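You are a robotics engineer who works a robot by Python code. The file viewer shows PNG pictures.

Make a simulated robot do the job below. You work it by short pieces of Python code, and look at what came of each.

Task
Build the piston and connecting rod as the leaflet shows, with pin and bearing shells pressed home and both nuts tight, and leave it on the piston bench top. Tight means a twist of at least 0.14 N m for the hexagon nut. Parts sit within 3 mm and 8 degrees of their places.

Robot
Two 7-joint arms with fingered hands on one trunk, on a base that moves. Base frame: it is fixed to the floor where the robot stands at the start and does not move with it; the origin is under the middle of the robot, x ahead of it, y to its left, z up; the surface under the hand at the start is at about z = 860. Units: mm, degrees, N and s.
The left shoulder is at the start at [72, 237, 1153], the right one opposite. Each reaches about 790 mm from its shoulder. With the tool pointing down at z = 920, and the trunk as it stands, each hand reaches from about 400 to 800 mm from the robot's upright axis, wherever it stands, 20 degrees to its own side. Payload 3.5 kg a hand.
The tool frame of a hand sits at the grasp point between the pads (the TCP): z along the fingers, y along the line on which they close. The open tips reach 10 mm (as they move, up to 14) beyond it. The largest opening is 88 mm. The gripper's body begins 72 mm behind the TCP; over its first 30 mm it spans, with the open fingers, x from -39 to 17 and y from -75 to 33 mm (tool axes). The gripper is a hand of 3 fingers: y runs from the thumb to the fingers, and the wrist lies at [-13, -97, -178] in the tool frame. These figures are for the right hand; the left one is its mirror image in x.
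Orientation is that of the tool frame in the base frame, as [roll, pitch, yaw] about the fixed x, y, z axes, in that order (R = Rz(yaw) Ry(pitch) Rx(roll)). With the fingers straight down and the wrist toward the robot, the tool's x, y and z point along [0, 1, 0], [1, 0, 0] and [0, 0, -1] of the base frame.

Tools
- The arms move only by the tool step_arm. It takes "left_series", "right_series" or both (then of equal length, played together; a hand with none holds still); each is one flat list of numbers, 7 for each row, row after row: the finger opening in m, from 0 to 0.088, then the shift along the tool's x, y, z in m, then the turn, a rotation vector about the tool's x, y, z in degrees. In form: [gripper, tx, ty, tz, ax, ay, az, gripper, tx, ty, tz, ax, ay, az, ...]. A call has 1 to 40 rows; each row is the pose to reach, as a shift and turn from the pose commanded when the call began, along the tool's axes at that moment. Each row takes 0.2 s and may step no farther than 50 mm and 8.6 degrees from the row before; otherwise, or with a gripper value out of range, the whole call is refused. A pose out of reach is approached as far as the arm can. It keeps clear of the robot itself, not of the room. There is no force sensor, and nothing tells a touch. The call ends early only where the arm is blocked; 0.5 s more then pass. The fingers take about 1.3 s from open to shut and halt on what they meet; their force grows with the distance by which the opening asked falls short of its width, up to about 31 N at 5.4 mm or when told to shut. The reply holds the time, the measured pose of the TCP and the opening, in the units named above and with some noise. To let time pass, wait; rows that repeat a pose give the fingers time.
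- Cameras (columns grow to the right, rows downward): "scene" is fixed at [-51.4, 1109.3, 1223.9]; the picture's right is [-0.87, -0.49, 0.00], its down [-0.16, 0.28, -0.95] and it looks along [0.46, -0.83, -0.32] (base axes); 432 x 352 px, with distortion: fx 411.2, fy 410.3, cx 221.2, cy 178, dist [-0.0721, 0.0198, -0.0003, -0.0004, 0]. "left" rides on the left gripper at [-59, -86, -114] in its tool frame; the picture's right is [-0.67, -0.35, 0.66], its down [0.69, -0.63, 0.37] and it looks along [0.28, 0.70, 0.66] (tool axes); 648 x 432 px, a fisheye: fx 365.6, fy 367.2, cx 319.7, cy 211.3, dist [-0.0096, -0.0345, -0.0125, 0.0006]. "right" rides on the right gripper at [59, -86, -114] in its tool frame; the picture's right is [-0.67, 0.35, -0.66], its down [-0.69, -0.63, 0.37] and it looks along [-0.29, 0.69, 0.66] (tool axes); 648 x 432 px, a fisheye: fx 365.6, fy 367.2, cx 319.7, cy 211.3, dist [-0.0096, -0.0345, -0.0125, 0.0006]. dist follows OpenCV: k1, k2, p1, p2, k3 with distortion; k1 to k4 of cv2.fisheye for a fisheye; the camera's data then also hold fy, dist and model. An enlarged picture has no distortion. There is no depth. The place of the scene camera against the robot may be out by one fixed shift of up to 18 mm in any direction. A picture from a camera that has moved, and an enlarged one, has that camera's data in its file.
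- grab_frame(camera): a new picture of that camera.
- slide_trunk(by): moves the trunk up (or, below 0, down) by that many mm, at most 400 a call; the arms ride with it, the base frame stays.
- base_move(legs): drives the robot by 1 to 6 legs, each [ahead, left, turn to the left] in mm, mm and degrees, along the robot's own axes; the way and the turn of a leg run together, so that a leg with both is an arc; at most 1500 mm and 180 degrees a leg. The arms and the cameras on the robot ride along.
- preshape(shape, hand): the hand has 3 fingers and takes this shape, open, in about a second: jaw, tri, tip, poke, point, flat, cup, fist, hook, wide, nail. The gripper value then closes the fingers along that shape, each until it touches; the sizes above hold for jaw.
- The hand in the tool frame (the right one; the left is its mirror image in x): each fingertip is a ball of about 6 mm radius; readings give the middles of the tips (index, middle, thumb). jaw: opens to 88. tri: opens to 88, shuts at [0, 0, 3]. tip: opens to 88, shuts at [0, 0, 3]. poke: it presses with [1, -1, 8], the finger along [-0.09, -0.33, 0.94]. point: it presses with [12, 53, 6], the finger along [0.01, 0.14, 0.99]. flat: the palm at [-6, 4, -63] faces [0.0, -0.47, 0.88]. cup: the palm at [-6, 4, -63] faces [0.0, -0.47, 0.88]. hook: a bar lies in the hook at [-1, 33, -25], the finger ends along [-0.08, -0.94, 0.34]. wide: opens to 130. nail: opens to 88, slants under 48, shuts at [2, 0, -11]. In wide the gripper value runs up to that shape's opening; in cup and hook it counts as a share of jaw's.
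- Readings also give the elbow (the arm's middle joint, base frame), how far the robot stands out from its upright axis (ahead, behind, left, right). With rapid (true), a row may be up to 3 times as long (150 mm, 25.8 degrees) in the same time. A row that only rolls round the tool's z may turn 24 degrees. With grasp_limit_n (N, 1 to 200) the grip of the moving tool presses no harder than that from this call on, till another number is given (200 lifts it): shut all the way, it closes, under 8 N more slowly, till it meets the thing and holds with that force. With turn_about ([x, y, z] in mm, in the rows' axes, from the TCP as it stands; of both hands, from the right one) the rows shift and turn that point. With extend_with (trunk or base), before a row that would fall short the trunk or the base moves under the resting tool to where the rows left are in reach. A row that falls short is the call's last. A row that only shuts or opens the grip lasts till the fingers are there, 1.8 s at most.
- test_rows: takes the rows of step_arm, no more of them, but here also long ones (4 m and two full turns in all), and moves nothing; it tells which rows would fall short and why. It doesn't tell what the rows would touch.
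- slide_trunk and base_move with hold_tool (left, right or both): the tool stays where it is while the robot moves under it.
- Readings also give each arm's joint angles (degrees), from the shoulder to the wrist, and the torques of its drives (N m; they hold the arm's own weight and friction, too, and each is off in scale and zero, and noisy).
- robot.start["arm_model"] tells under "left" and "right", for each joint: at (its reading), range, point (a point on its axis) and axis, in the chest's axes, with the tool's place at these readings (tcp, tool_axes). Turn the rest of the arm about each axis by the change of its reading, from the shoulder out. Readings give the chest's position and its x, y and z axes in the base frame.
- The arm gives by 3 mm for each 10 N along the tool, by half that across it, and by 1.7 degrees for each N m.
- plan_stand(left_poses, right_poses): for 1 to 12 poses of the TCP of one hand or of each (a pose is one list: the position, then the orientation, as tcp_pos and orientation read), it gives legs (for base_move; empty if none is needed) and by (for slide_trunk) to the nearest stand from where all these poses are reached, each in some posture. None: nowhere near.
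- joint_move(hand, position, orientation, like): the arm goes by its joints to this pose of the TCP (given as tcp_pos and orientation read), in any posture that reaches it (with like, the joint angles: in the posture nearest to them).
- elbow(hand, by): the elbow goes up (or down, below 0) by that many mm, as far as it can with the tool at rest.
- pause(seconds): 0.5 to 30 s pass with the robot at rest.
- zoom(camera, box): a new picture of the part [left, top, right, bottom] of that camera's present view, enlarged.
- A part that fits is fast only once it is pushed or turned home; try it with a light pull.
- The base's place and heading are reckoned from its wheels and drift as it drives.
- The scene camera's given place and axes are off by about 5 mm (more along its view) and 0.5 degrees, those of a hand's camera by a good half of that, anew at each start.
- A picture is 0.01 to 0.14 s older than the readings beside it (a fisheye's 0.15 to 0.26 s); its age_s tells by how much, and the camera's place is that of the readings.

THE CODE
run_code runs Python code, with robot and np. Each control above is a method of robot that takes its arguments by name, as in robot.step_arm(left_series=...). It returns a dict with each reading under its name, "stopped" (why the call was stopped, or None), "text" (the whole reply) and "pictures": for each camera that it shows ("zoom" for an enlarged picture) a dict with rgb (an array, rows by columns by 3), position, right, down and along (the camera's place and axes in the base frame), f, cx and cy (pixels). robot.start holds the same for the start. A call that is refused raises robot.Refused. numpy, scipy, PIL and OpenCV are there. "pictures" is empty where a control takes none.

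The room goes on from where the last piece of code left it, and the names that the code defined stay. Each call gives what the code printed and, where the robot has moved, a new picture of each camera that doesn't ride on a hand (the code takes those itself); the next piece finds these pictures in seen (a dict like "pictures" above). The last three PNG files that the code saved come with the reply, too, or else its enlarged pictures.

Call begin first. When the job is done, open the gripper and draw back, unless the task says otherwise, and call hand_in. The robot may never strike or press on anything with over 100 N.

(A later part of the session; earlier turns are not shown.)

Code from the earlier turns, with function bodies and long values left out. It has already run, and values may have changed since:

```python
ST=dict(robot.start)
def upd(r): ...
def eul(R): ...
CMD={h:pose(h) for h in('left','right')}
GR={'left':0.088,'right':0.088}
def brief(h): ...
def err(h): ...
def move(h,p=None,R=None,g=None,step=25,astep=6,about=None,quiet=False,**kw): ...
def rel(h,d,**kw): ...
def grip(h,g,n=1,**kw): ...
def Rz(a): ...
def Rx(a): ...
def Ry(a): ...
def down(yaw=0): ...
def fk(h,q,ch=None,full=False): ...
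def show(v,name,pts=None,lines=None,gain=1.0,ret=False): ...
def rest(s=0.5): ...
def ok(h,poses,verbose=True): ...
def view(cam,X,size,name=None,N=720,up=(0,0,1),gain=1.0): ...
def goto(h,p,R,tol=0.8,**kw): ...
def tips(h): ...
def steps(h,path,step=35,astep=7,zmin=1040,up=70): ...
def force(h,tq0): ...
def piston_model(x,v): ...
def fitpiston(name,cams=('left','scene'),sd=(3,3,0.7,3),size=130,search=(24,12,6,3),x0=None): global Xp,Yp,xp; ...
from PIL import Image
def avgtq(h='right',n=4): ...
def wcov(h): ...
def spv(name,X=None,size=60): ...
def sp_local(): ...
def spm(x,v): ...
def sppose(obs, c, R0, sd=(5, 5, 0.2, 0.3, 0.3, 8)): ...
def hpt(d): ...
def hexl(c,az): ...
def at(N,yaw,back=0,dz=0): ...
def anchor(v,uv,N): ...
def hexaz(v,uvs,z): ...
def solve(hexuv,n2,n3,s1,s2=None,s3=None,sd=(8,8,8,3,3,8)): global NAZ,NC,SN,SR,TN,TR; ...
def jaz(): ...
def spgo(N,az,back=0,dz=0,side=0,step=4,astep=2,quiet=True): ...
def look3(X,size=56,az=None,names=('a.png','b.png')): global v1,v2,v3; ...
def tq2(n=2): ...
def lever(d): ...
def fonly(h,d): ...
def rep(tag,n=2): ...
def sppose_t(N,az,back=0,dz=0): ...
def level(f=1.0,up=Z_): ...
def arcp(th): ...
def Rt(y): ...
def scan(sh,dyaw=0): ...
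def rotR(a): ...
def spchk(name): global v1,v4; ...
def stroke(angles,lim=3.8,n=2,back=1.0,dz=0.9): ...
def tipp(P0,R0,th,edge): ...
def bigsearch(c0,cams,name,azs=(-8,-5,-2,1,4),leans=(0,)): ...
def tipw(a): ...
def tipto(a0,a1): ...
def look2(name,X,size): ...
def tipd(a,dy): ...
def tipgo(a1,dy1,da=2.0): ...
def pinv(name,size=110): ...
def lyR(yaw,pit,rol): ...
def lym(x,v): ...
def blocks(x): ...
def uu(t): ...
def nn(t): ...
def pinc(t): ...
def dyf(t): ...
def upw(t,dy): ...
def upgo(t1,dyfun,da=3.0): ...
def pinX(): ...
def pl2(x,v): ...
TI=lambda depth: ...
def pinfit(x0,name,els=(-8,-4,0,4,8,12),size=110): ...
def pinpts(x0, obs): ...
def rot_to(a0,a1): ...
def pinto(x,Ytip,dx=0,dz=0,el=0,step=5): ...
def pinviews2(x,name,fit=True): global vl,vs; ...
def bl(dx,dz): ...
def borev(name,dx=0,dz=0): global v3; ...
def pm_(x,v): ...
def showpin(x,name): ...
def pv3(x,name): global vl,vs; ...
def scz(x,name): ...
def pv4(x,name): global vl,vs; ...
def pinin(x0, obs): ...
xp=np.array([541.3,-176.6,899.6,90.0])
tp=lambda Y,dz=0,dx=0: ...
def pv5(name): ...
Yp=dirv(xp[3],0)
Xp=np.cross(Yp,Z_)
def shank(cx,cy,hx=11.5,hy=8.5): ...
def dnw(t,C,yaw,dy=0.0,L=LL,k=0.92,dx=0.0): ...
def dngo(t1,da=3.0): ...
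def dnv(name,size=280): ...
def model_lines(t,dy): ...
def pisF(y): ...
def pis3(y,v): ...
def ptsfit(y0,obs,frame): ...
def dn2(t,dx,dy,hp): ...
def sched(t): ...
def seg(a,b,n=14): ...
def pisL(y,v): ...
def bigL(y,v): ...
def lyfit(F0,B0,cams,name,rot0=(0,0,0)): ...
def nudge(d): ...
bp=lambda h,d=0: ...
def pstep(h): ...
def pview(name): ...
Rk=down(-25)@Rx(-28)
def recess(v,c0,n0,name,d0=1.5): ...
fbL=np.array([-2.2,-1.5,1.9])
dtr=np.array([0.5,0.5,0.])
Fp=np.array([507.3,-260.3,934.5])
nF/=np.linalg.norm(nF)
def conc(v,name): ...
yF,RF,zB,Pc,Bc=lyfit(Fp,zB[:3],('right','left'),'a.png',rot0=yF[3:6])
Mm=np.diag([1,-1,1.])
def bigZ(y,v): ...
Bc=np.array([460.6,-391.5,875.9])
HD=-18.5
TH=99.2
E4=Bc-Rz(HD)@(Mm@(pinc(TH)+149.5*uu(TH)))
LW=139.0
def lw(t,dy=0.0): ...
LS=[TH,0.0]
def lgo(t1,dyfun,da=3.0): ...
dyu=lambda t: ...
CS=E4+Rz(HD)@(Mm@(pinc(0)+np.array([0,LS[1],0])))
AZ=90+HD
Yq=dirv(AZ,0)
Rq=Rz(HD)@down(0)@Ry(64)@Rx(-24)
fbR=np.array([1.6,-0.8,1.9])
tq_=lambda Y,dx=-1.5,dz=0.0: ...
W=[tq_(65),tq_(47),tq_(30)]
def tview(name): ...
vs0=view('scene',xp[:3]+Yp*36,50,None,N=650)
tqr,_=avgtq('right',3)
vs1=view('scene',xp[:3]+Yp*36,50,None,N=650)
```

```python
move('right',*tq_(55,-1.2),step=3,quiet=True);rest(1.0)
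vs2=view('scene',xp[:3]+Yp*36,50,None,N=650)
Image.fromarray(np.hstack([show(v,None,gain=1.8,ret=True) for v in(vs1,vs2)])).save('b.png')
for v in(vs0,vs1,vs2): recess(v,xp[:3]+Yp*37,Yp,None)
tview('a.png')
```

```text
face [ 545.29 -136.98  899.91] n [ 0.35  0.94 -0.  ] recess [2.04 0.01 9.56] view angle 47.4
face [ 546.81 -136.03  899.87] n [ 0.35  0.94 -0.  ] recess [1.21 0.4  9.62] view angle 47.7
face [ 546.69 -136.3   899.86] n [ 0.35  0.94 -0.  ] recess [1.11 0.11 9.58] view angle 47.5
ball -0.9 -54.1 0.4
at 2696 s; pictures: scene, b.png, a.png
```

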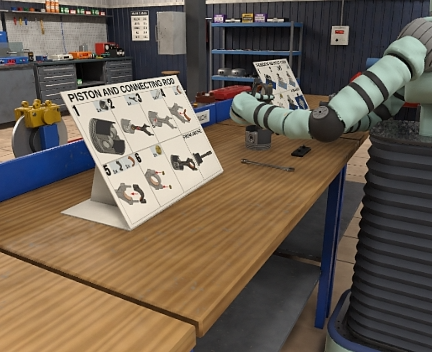

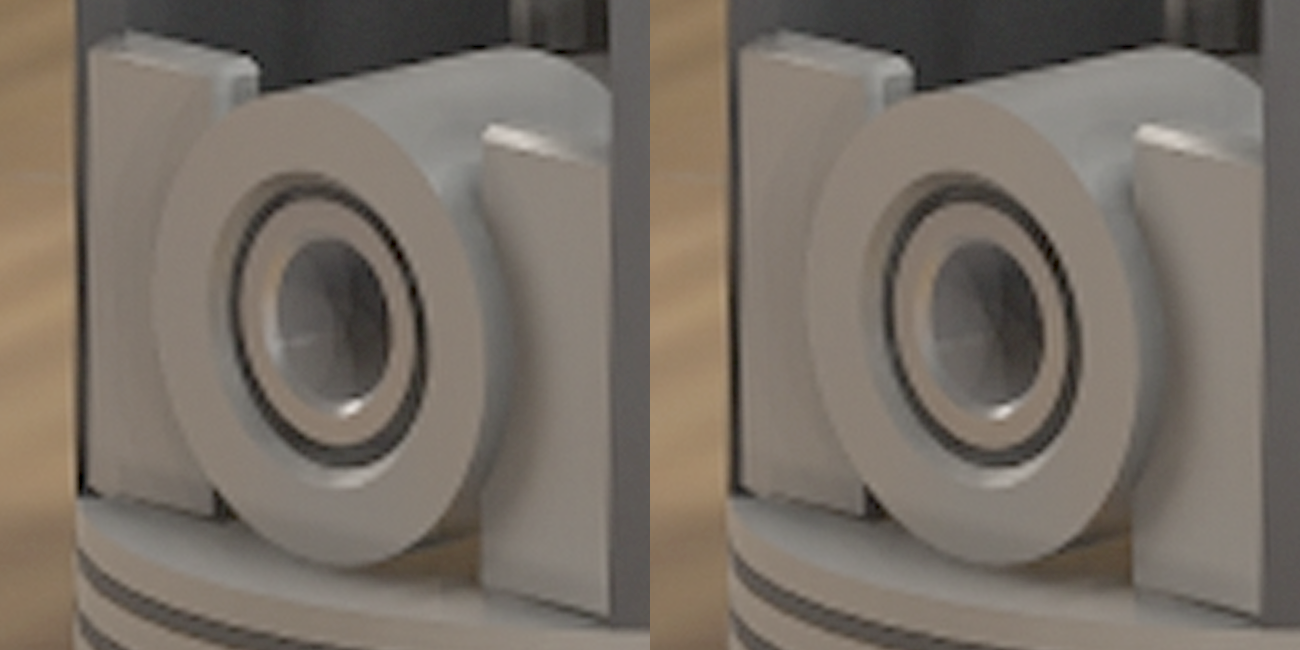

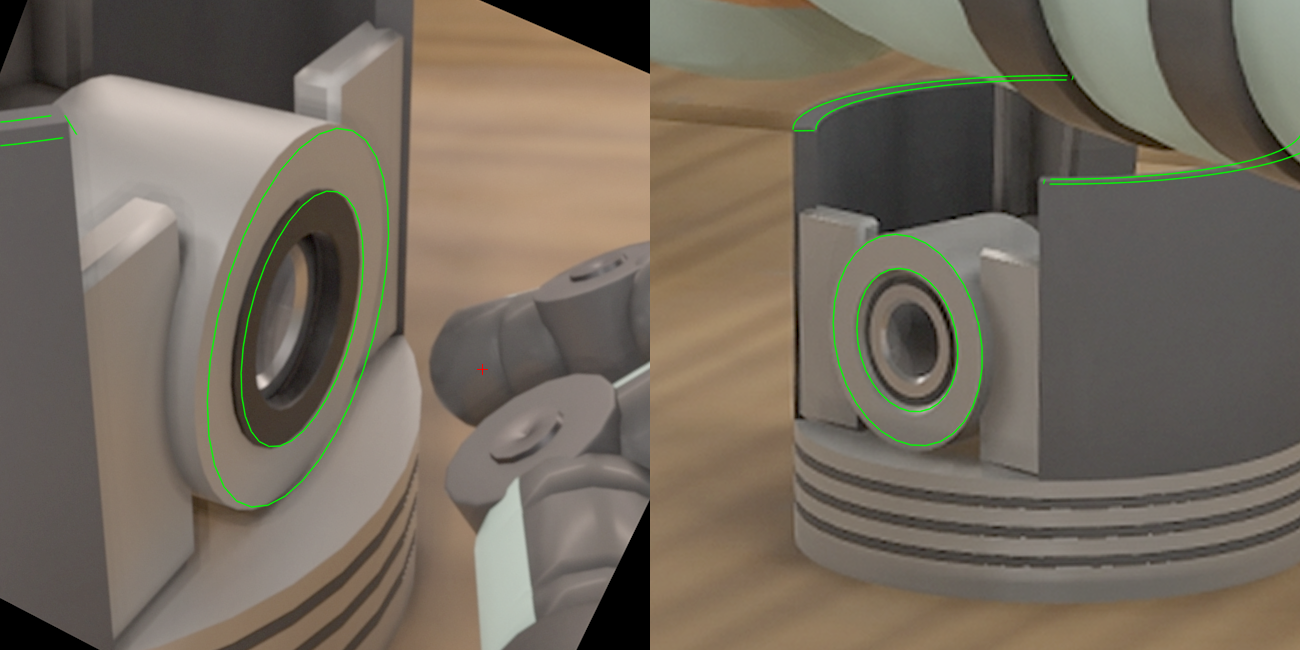

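```python
import inspect
print(brief('left'),brief('right'))
print(E4,HD,LS)
```

```text
left: [529.3, -173.8, 1040.3] [55.1, 89.5, -53.5] open 82.9 q [36.3, 38.3, -26.4, 78.6, 149.6, -56.7, 19.6] right: [513.6, -224.8, 899.6] [155.9, -64.0, 71.6] open 0.1 q [30.9, 12.0, -57.9, 90.5, -26.4, -69.3, 165.0]
[ 522.83 -205.51  859.6 ] -18.5 [0, 8.664]
at 2696 s; pictures: none, as the robot has not moved
```

```python
print(Yp,Xp,xp)
print(CMD['right'][0],eul(CMD['right'][1]))
W=[tq_(80),tq_(120,dz=10),tq_(170,dz=45)]
print([w[0] for w in W])
print(ok('right',W))
if ok('right',W): steps('right',W,step=12,astep=5,zmin=0)
```

```text
[0.35 0.94 0.  ] [ 0.94 -0.35  0.  ] [ 534.07 -170.94  900.     69.51]
[ 512.85 -224.45  899.47] [156.  -64.   71.5]
[array([ 503.81, -247.76,  899.47]), array([ 489.81, -285.23,  909.47]), array([ 472.31, -332.07,  944.47])]
True
right: [502.4, -248.2, 899.8] [155.8, -64.1, 71.7] open 0.1 q [25.6, 13.8, -54.2, 95.1, -28.7, -65.7, 160.2] (array([-1.4, -0.4,  0.3]), array([ 0.1, -0.1,  0. ])) [165.6, -555.8, 943.9]
right: [489.0, -284.8, 910.5] [155.9, -64.0, 71.6] open 0.1 q [18.0, 16.8, -48.2, 103.9, -28.8, -61.2, 151.4] (array([-0.8,  0.4,  1. ]), array([-0., -0.,  0.])) [128.1, -576.3, 933.0]
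right: [471.8, -333.0, 945.1] [155.9, -64.0, 71.6] open 0.1 q [14.4, 24.8, -44.6, 117.1, -20.4, -63.9, 146.3] (array([-0.5, -0.9,  0.6]), array([-0., -0.,  0.])) [111.5, -621.3, 941.6]
at 2700 s; pictures: scene
```

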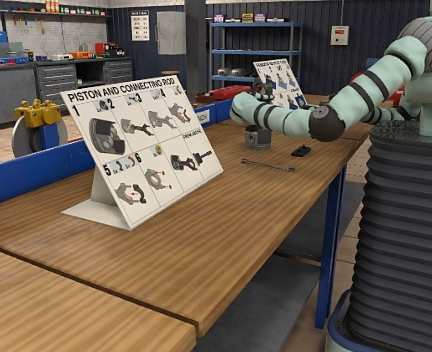

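```python
W=[(np.array([460,-420,1010.]),Rz(HD)@down(0)@Ry(40)@Rx(-12)),(np.array([430,-530,1060.]),down(-5))]
print(ok('right',W))
if ok('right',W): steps('right',W,step=30,astep=7,zmin=0)
print(Mm,TH,LW)
print(CMD['left'][0],lw(0,LS[1])[0],lw(0,0)[0])
for t in (0,10,27,45,60,80,99): print(t,lw(t,8.664)[0],lw(t,dyu(t))[0])
```

```text
True
right: [460.1, -421.5, 1009.1] [167.8, -40.1, 71.7] open 0.1 q [24.4, 46.8, -31.5, 135.2, 35.5, -88.0, 124.6] (array([ 0.1, -1.5, -0.9]), array([ 0. , -0.2,  0.1])) [159.7, -715.6, 1022.3]
right: [430.4, -532.1, 1058.3] [-179.9, -0.4, 84.8] open 0.1 q [44.2, 72.9, -29.7, 133.5, 88.8, -107.8, 101.4] (array([ 0.4, -2.1, -1.7]), array([ 0.4,  0.1, -0.2])) [186.6, -777.5, 1174.3]
[[ 1.  0.  0.]
 [ 0. -1.  0.]
 [ 0.  0.  1.]] 99.2 139.0
[ 528.98 -172.94 1039.6 ] [ 528.98 -172.94 1038.6 ] [ 531.73 -164.73 1038.6 ]
0 [ 528.98 -172.94 1038.6 ] [ 528.98 -172.94 1038.6 ]
10 [ 518.92 -203.02 1043.09] [ 518.92 -203.02 1043.09]
27 [ 501.1  -256.27 1038.67] [ 501.1  -256.27 1038.67]
45 [ 484.14 -306.96 1015.58] [ 484.83 -304.91 1015.58]
60 [ 472.41 -342.02  984.43] [ 473.67 -338.26  984.43]
80 [ 461.48 -374.69  930.12] [ 463.5  -368.65  930.12]
99 [ 457.02 -388.03  874.91] [ 459.76 -379.84  874.91]
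at 2704 s; pictures: scene
```

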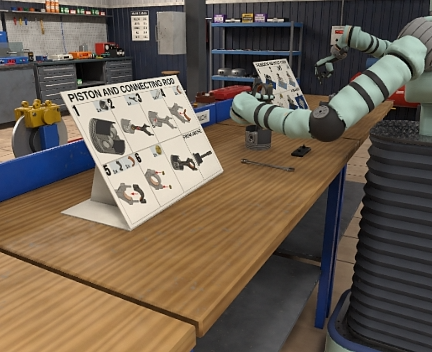

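```python
rest(0.6)
v1=view('right',np.array([530,-175,960.]),300,None,N=700)
v2=view('right',np.array([490,-330,860.]),420,None,N=700)
v3=view('left',np.array([530,-172,1030.]),160,None,N=700)
Image.fromarray(np.hstack([show(v1,None,gain=1.4,ret=True),show(v2,None,gain=1.3,ret=True)])).save('a.png')
show(v3,'b.png',gain=1.5)
print(brief('left'))
```

```text
left: [528.9, -173.2, 1039.6] [64.0, 89.5, -44.4] open 82.3 q [36.2, 38.2, -26.4, 78.4, 149.6, -56.7, 19.4]
at 2704 s; pictures: scene, a.png, b.png
```

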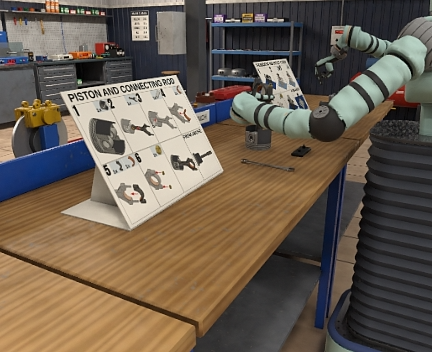

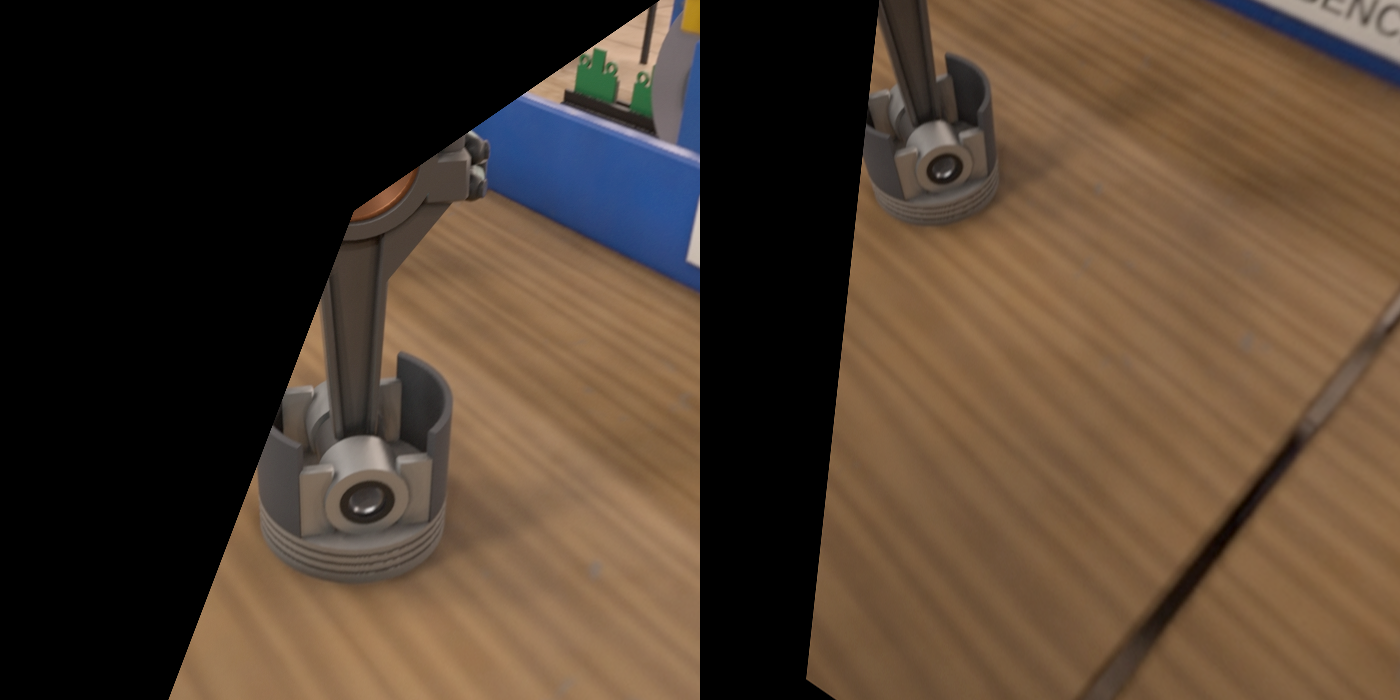

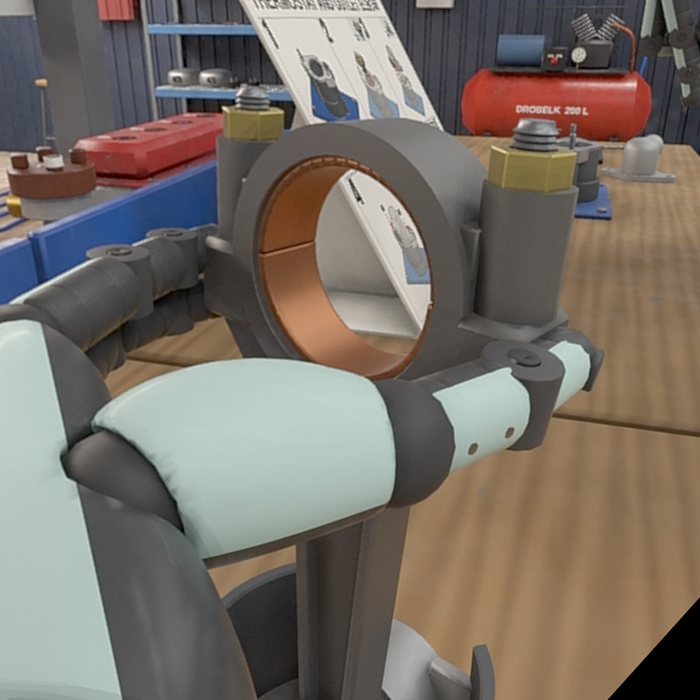

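```python
tql,_=avgtq('left',2)
dyd=lambda t:8.664+0.02*t
r=lgo(45,dyd);rest(0.6);print(r['stopped'],brief('left'),err('left'))
v1=view('right',np.array([505,-250,930.]),300,None,N=700)
v3=view('left',np.array([520,-215,910.]),160,None,N=700)
Image.fromarray(np.hstack([show(v1,None,gain=1.4,ret=True),show(v3,None,gain=1.5,ret=True)])).save('a.png')
```

```text
left: [484.9, -308.2, 1015.6] [179.6, 44.9, 71.3] open 83.5 q [60.4, 42.9, -57.7, 103.6, 74.8, -45.8, 78.9] err (array([ 1. , -0.4,  0. ]), array([ 0. , -0.3,  0.1]))
None left: [484.9, -308.2, 1015.5] [179.4, 44.9, 71.1] open 83.5 q [60.3, 42.9, -57.7, 103.6, 74.9, -45.7, 78.8] (array([ 1. , -0.4, -0.1]), array([-0. , -0.4,  0. ]))
at 2709 s; pictures: scene, a.png
```

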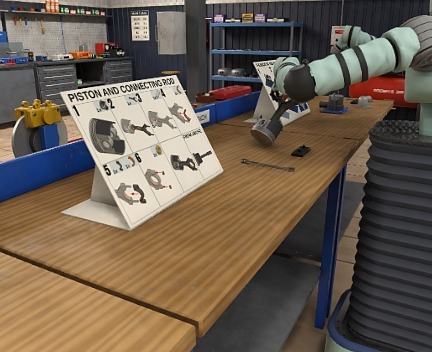

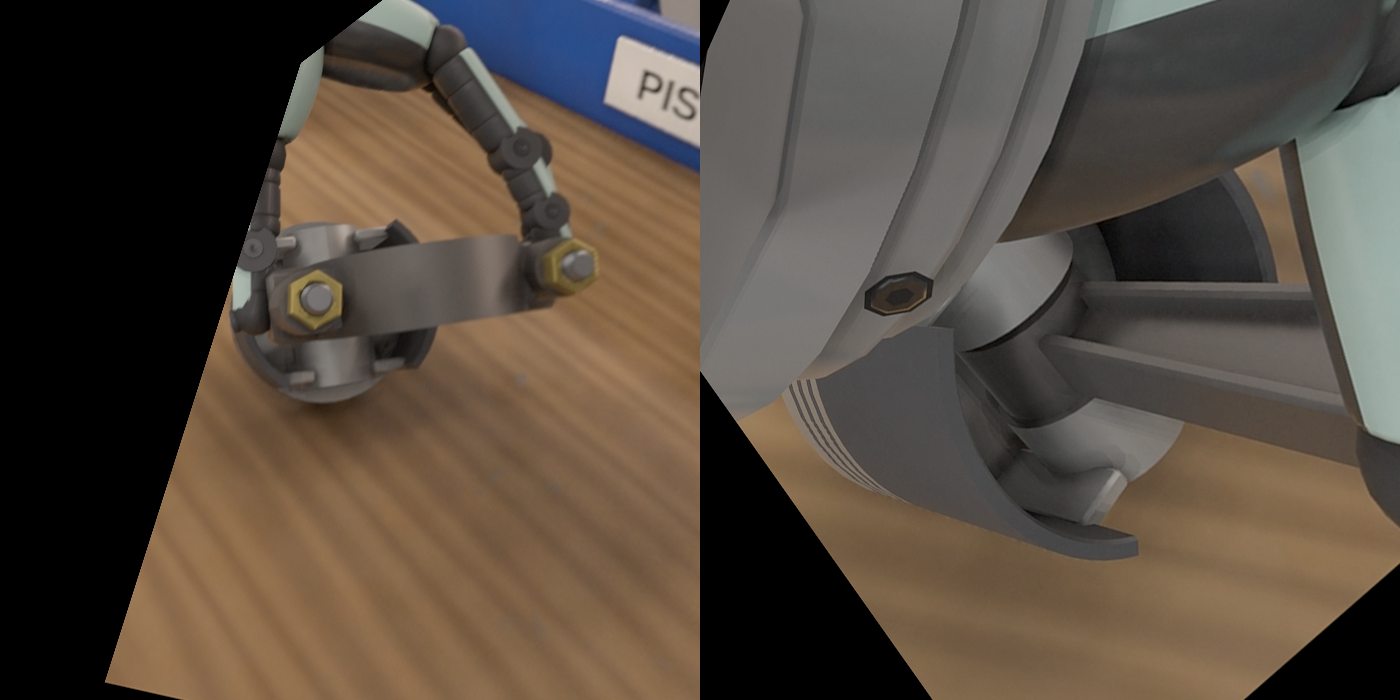

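```python
r=lgo(92,dyd);rest(0.6);print(r['stopped'],brief('left'),err('left'))
v1=view('right',np.array([485,-320,885.]),300,None,N=700)
v3=view('left',np.array([507,-250,905.]),160,None,N=700)
Image.fromarray(np.hstack([show(v1,None,gain=1.4,ret=True),show(v3,None,gain=1.5,ret=True)])).save('a.png')
print(tips('left'))
```

```text
left: [458.2, -389.2, 894.9] [179.8, -2.0, 71.5] open 83.8 q [73.9, 12.5, -79.1, 86.8, 58.3, -88.7, 102.9] err (array([ 0.8, -2.3,  0.2]), array([-0.1, -0.2, -0. ]))
None left: [457.9, -389.4, 895.1] [179.8, -2.0, 71.4] open 83.8 q [73.9, 12.4, -79.1, 86.8, 58.4, -88.7, 102.9] (array([ 0.5, -2.5,  0.4]), array([-0.1, -0.2, -0.1]))
[[ 503.41 -410.01  892.7 ]
 [ 507.1  -397.18  891.76]
 [ 412.3  -374.73  893.31]]
at 2713 s; pictures: scene, a.png
```

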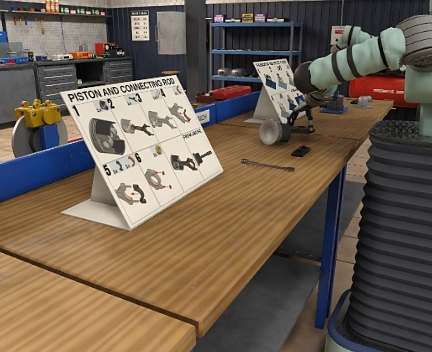

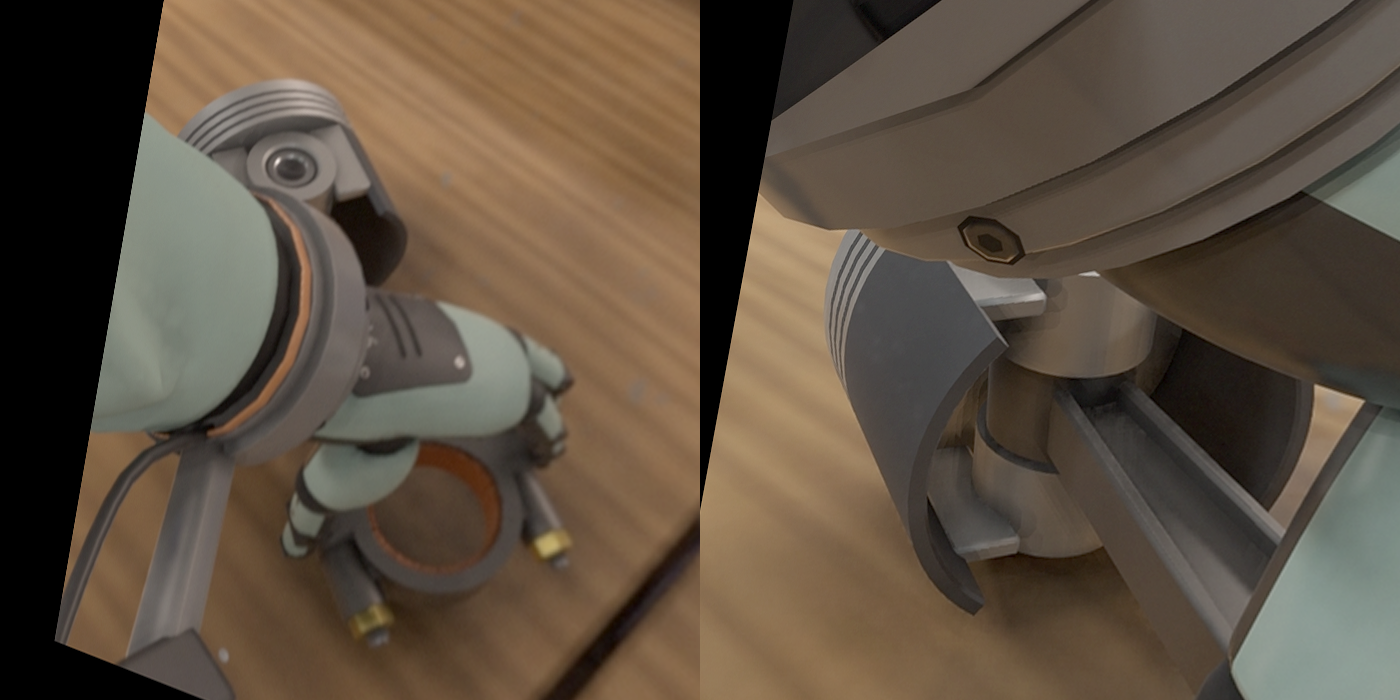

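```python
tql,_=avgtq('left',2)
for t in (94,96,97,98,98.6,99.2):
    r=lgo(t,dyd,da=1.5);rest(0.5);f=force('left',tql);print(t,r['stopped'],ST['left_tcp_pos'] if 'left_tcp_pos' in ST else brief('left'),err('left')[0],f)
    if f[2]<-7 or f[2]>7: break
v1=view('right',np.array([455,-400,875.]),200,None,N=700)
v3=view('left',np.array([455,-400,875.]),160,None,N=700)
Image.fromarray(np.hstack([show(v1,None,gain=1.4,ret=True),show(v3,None,gain=1.5,ret=True)])).save('a.png')
```

```text
left: [458.3, -389.0, 888.6] [179.7, -4.0, 71.7] open 83.8 q [74.0, 10.9, -79.9, 85.1, 58.1, -90.1, 103.2] err (array([ 1.3, -1. , -0.5]), array([-0.1, -0.3,  0.2]))
94 None [458.3, -389.1, 888.7] [ 1.3 -1.1 -0.4] [ 0.47  1.01 -0.51]
left: [458.1, -391.5, 882.6] [179.7, -5.8, 71.5] open 83.8 q [74.1, 9.7, -80.7, 83.6, 58.0, -90.8, 102.9] err (array([ 1.4, -2.6, -0.8]), array([-0.3, -0.2, -0. ]))
96 None [458.0, -391.5, 882.5] [ 1.3 -2.6 -0.9] [ 0.48  0.88 -0.35]
left: [457.2, -391.3, 881.9] [179.8, -7.0, 71.8] open 83.8 q [74.2, 8.8, -81.1, 82.6, 58.2, -91.8, 103.1] err (array([ 0.6, -2. ,  1.3]), array([-0.1, -0.2,  0.3]))
97 None [457.1, -391.3, 881.9] [ 0.5 -2.   1.3] [-0.34  0.25 -2.48]
left: [456.8, -391.6, 881.4] [179.7, -8.0, 71.6] open 83.8 q [74.5, 8.1, -81.4, 81.9, 58.3, -92.6, 103.0] err (array([ 0.3, -2. ,  3.6]), array([-0.1, -0.3,  0.1]))
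98 None [456.8, -391.7, 881.4] [ 0.3 -2.1  3.6] [-1.06 -0.33 -7.84]
at 2719 s; pictures: scene, a.png
```

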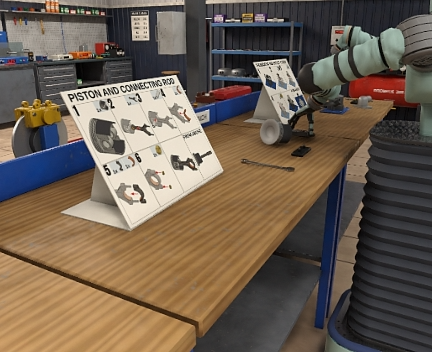

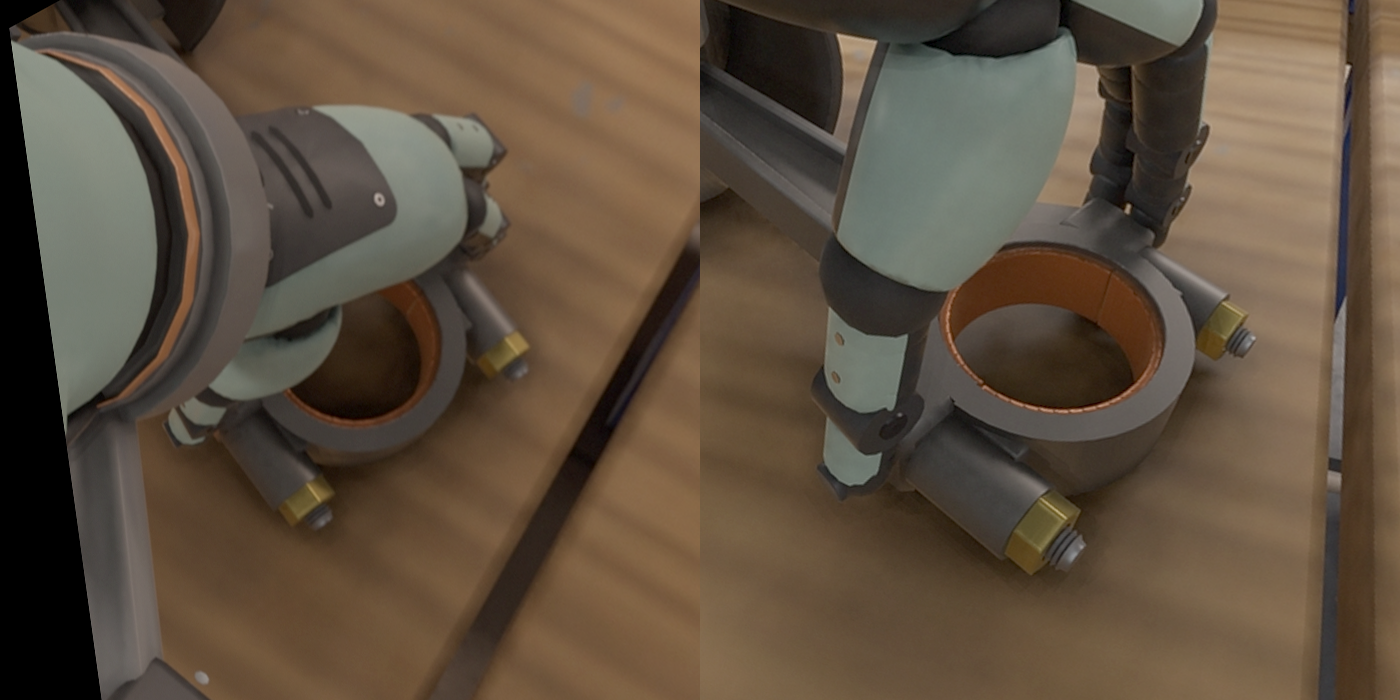

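```python
r=lgo(96.8,dyd,da=1.5);rest(0.5);print(force('left',tql))
grip('left',90,2,quiet=True);grip('left',110,3,quiet=True)
p,R=CMD['left'];W=[(p+[0,0,30],R),(p+[0,0,90],R)]
if ok('left',W): steps('left',W,step=15,astep=5,zmin=0)
rest(0.6)
v1=view('right',np.array([485,-330,885.]),300,None,N=700)
v3=view('left',np.array([480,-340,885.]),300,None,N=700)
Image.fromarray(np.hstack([show(v1,None,gain=1.4,ret=True),show(v3,None,gain=1.5,ret=True)])).save('a.png')
print(Fp,nF,dtr,Bc,Pc,yF)
```

```text
left: [457.0, -391.2, 882.0] [180.0, -6.8, 71.6] open 83.8 q [74.2, 8.9, -80.9, 82.7, 58.3, -91.9, 103.0] err (array([ 0.4, -2. ,  0.8]), array([-0. , -0. ,  0.1]))
[-0.24  1.73 -1.59]
left: [457.9, -390.5, 911.5] [179.7, -6.5, 71.5] open 111.3 q [76.9, 10.7, -79.3, 86.2, 62.2, -94.9, 104.1] (array([ 1.3, -1.3,  0.3]), array([-0.4, -0.2, -0. ])) [336.0, -82.5, 1129.4]
left: [458.9, -391.0, 971.9] [179.7, -6.5, 71.5] open 111.3 q [81.7, 12.9, -74.1, 90.6, 70.9, -102.4, 105.5] (array([ 2.3, -1.8,  0.7]), array([-0.4, -0.2, -0. ])) [343.7, -77.0, 1159.1]
[ 507.3 -260.3  934.5] [-0.04 -0.19  0.98] [0.5 0.5 0. ] [ 460.6 -391.5  875.9] [ 508.73 -252.27  898.17] [ 506.93 -259.36  933.63   -0.33   -0.19    0.42   -3.09  -17.48]
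at 2727 s; pictures: scene, a.png
```

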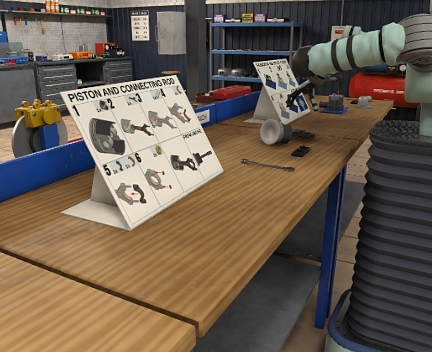

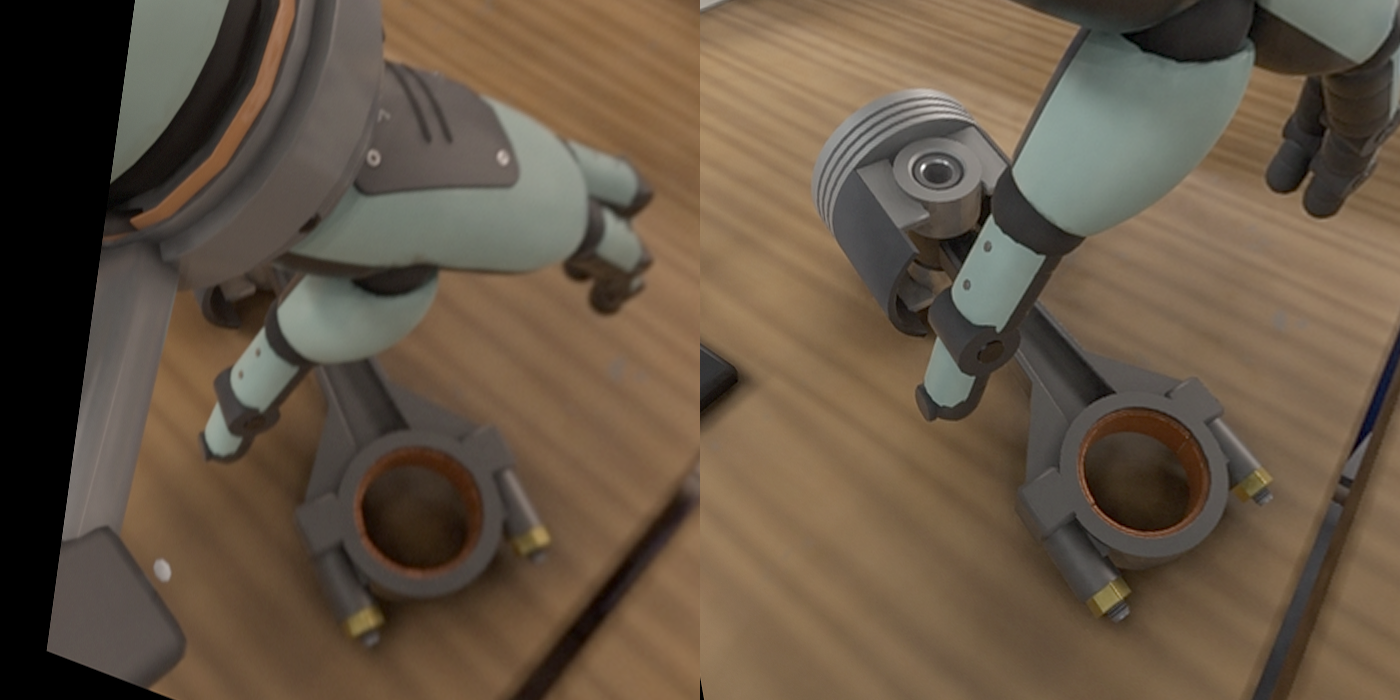

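```python
p,R=CMD['left'];W=[(p+[10,30,40],R)]
if ok('left',W): steps('left',W,step=20,astep=5,zmin=0)
upd(robot.preshape(shape='poke',hand='left'));print(brief('left'),GR)
print(eul(Rk),fbL,bp(70,dtr)[0])
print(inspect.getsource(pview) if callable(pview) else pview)
```

```text
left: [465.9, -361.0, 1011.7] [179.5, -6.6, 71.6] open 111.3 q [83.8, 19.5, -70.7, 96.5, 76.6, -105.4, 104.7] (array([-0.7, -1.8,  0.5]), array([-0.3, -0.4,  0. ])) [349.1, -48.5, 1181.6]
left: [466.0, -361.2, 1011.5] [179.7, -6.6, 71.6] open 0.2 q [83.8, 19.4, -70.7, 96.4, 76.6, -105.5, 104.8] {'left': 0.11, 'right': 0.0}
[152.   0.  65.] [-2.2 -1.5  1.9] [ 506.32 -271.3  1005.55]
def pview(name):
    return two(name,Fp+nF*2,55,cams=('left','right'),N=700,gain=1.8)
at 2730 s; pictures: scene
```

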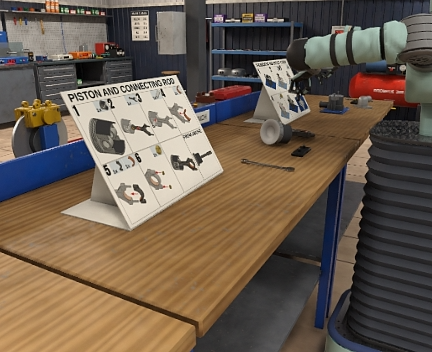

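```python
GR['left']=0.0
W=[bp(70,dtr)]
if ok('left',W): steps('left',W,step=25,astep=6,zmin=0)
rest(0.6)
yF,RF,zB,Pc,Bc=lyfit(Fp+[-2,-5,0],np.array([460.,-395,886]),('right','left'),'a.png',rot0=yF[3:6])
v3=view('left',np.array([485,-320,895.]),300,'b.png',N=700,gain=1.4)
```

```text
left: [507.9, -272.7, 1005.4] [151.9, -0.2, 64.9] open 0.2 q [65.8, 42.8, -71.6, 116.5, 28.5, -73.5, 98.4] (array([ 1.6, -1.4, -0.1]), array([ 0.1, -0.2, -0.1])) [304.8, 94.5, 1137.8]
F [ 499.81 -266.47  934.66] n [-0.06 -0.21  0.98] head -17.84 [ -3.07 -18.07] B [ 453.83 -400.93  886.05] nb [-0.05 -0.15  0.99] len 150.2 phi -0.77 tilt 3.46
at 2732 s; pictures: scene, a.png, b.png
```

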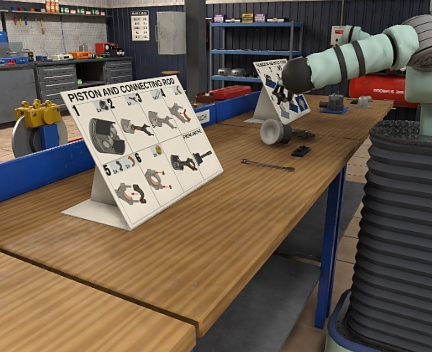

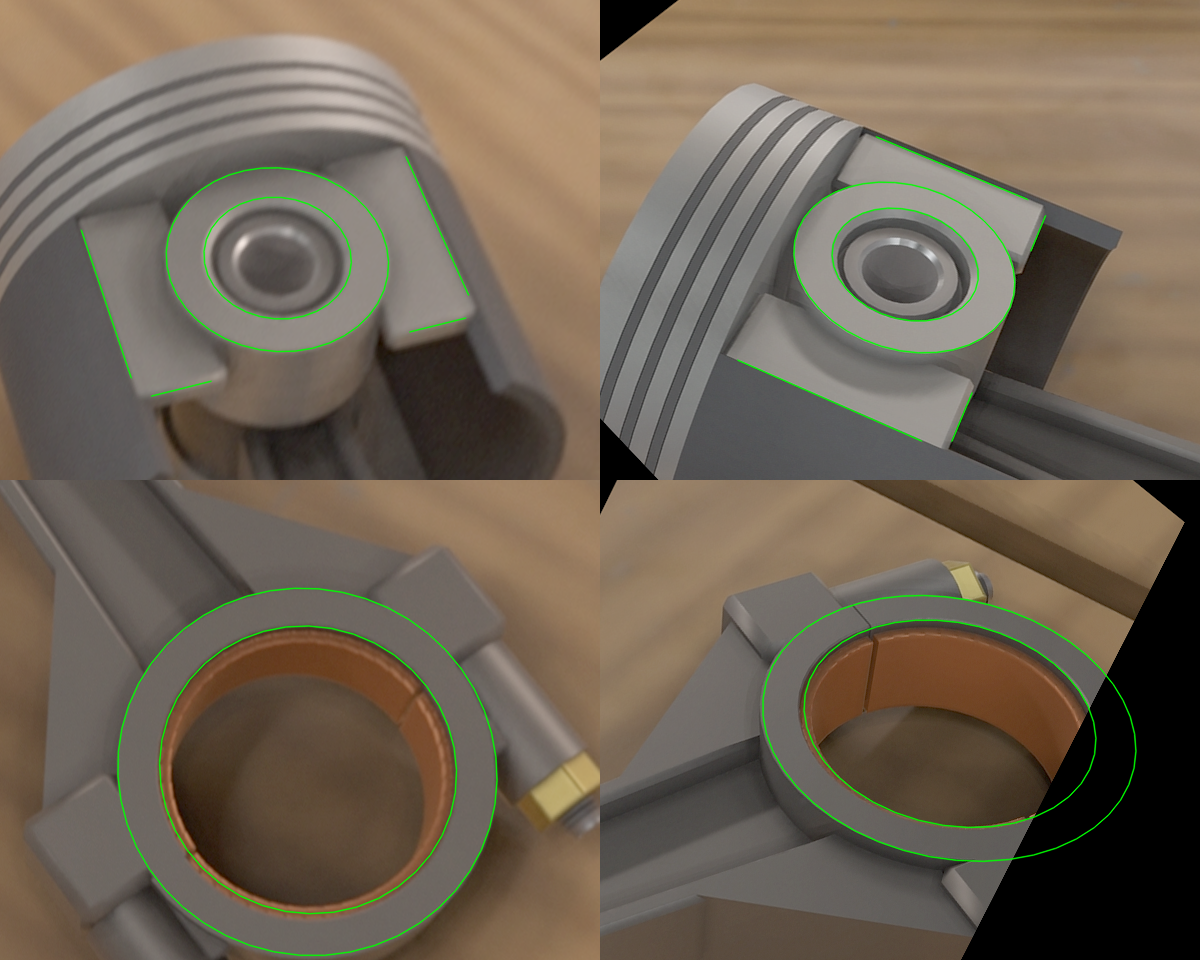

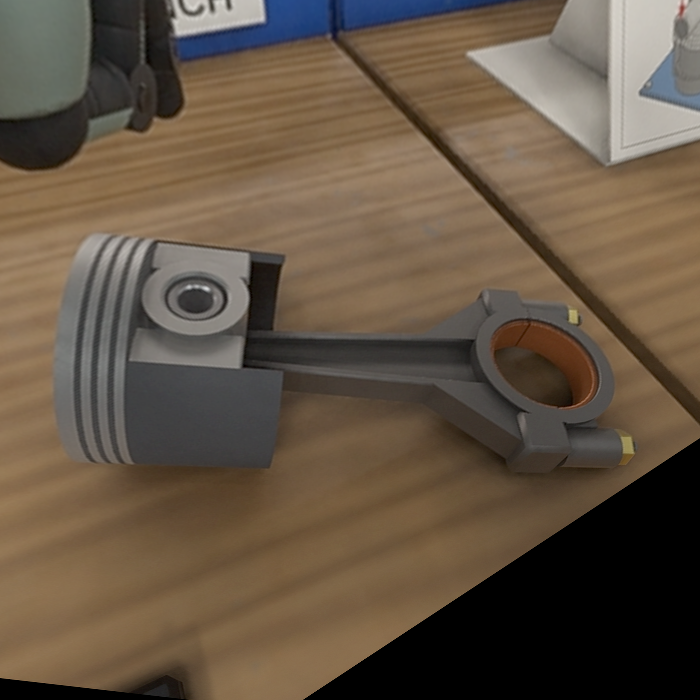

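```python
Fp=yF[:3].copy();nF=RF[:,2].copy()
W=[bp(35,dtr)]
if ok('left',W): steps('left',W,step=12,astep=6,zmin=0)
rest(0.6)
for k in range(2):
    yl,nl,zl=recess(view('left',Fp,55,None,N=700),Fp,nF,'a.png')
yr,nr,zr=recess(view('right',Fp,55,None,N=700),Fp,nF,'b.png')
print(tips('left')[0]-Fp)
```

```text
left: [500.5, -272.1, 971.9] [151.9, -0.2, 65.0] open 0.2 q [62.2, 41.3, -73.9, 115.0, 22.2, -72.1, 99.9] (array([ 0.9, -0.6,  0.7]), array([ 0.1, -0.2, -0. ])) [298.8, 94.1, 1117.7]
face [ 499.93 -265.91  934.71] n [-0.06 -0.2   0.98] recess [ 2.07 -0.37  9.52] view angle 52.2
face [ 499.94 -265.91  934.7 ] n [-0.06 -0.2   0.98] recess [ 2.07 -0.37  9.52] view angle 52.2
face [ 499.33 -266.71  934.52] n [-0.02 -0.18  0.98] recess [2.93 0.31 9.44] view angle 37.2
[-0.08 -6.71 35.98]
at 2734 s; pictures: scene, a.png, b.png
```

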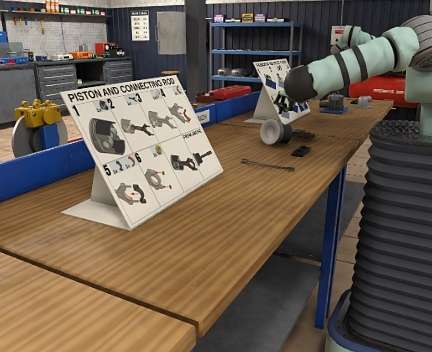

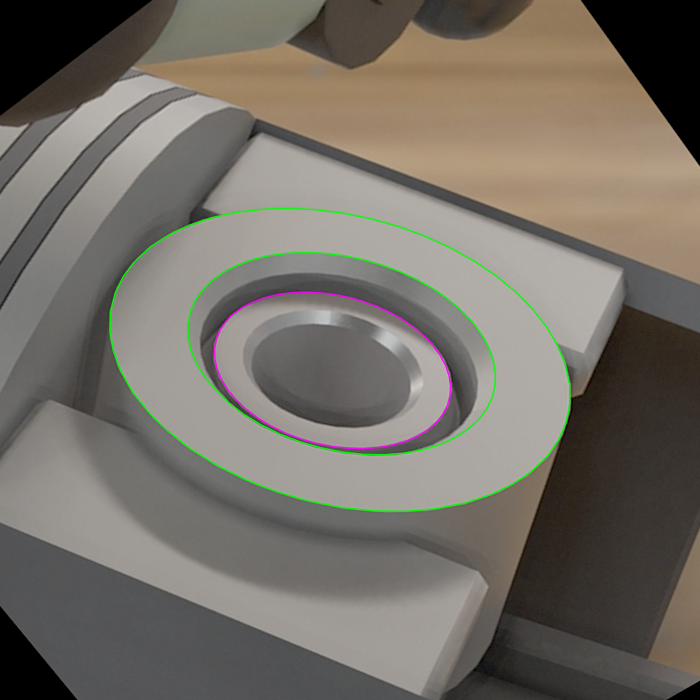

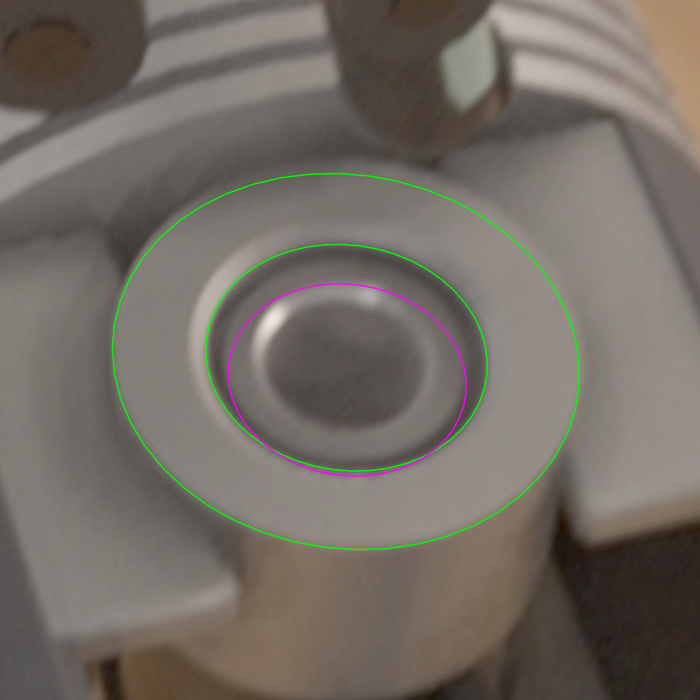

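```python
Fp=yl[:3].copy();nF=nl.copy();dtr=np.array([0,0,0.])
goto('left',*bp(12,dtr));rest(0.6)
pview('a.png');b=tips('left')[0]-Fp;print(b@nF,b-nF*(b@nF))
```

```text
left: [500.6, -267.3, 949.1] [151.8, 0.1, 65.0] open 0.2 q [60.1, 41.3, -75.3, 113.0, 17.4, -68.9, 100.8] err (array([ 0.1, -0.8,  0.3]), array([-0.2, -0.1,  0. ])) elbow [294.2, 93.9, 1107.1]
12.229538489268323 [2.13 0.27 0.19]
at 2735 s; pictures: scene, a.png
```

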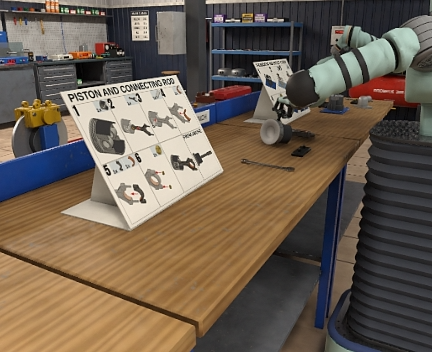

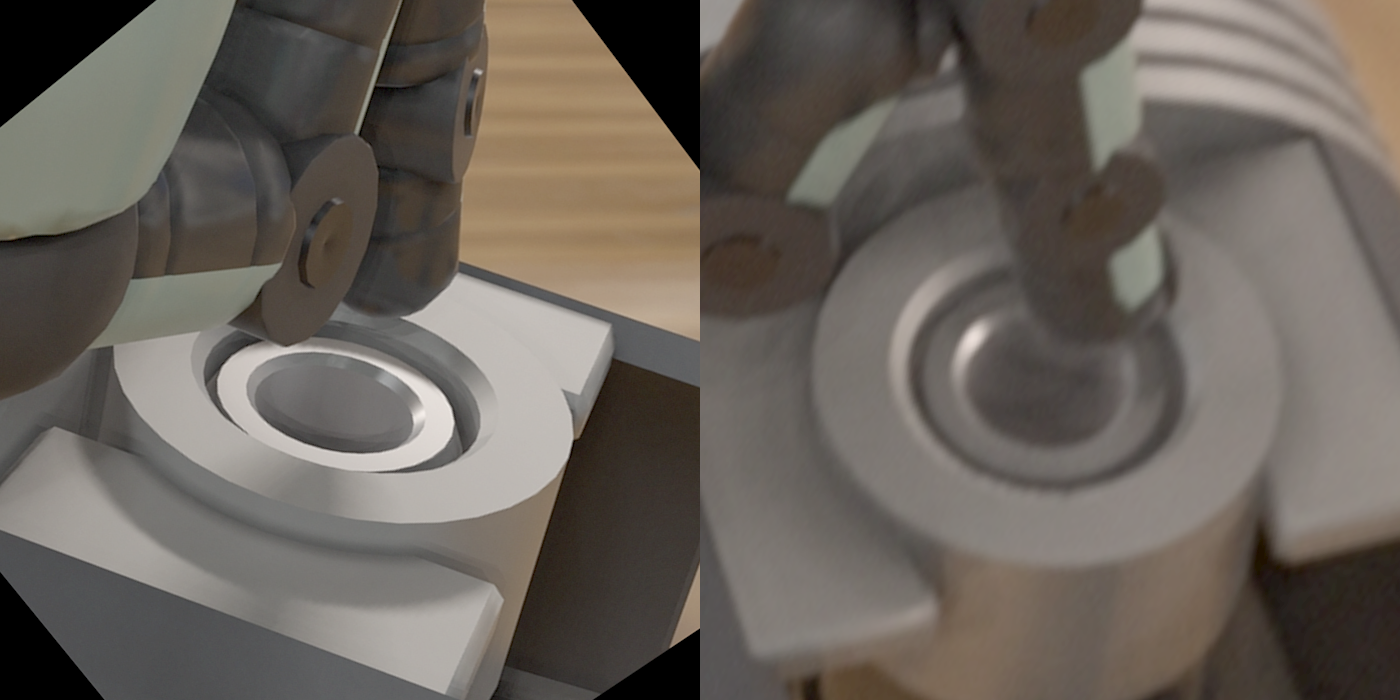

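```python
dtr=np.array([-1.7,0,0.]);move('left',*bp(9,dtr),step=2,quiet=True)
tql,_=avgtq('left',2)
def pinlook(name=None):
    rest(0.3);return recess(view('left',Fp,55,None,N=700),Fp,nF,name)
for h in (5,3,1,-2):
    f=pstep(h)
pinlook('a.png');pview('b.png')
```

```text
5 F [-1.63  1.46  1.13] |along| -0.9 ball h 6.74 lat [ 2.3  -0.93 -0.05] [-1.3, -0.8, 1.0]
3 F [-0.71  0.69  0.56] |along| -0.5 ball h 5.4 lat [ 2.82 -1.5  -0.13] [-1.3, -0.8, 1.0]
1 F [-0.38  1.   -2.26] |along| 2.4 ball h 3.06 lat [ 2.01 -1.92 -0.27] [-2.3, 1.0, 2.9]
-2 F [-0.77  3.07 -6.  ] |along| 6.4 ball h 2.16 lat [ 2.28 -2.62 -0.4 ] [-2.4, 1.0, 3.5]
Traceback (most recent call last):
  File "code477", line 7, in <module>
    pinlook('a.png');pview('b.png')
    ~~~~~~~^^^^^^^^^
  File "code477", line 4, in pinlook
    rest(0.3);return recess(view('left',Fp,55,None,N=700),Fp,nF,name)
    ~~~~^^^^^
  File "code10", line 10, in rest
    def rest(s=0.5): return upd(robot.pause(seconds=s))
                                ~~~~~~~~~~~^^^^^^^^^^^
Refused: 0.3 is not a number from 0.5 to 30
at 2742 s; pictures: scene
```

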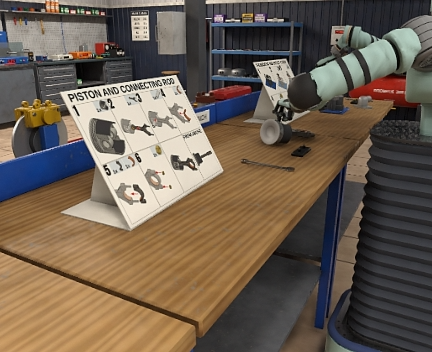

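```python
def pinlook(name=None):
    rest(0.5);return recess(view('left',Fp,55,None,N=700),Fp,nF,name)
pinlook('a.png');pview('b.png');print(err('left'))
```

```text
face [ 502.51 -266.83  933.23] n [-0.07 -0.23  0.97] recess [2.17 0.14 9.25] view angle 62.0
(array([ 0.5, -3.1,  3.8]), array([-0.4, -0.6, -0.2]))
at 2743 s; pictures: scene, a.png, b.png
```

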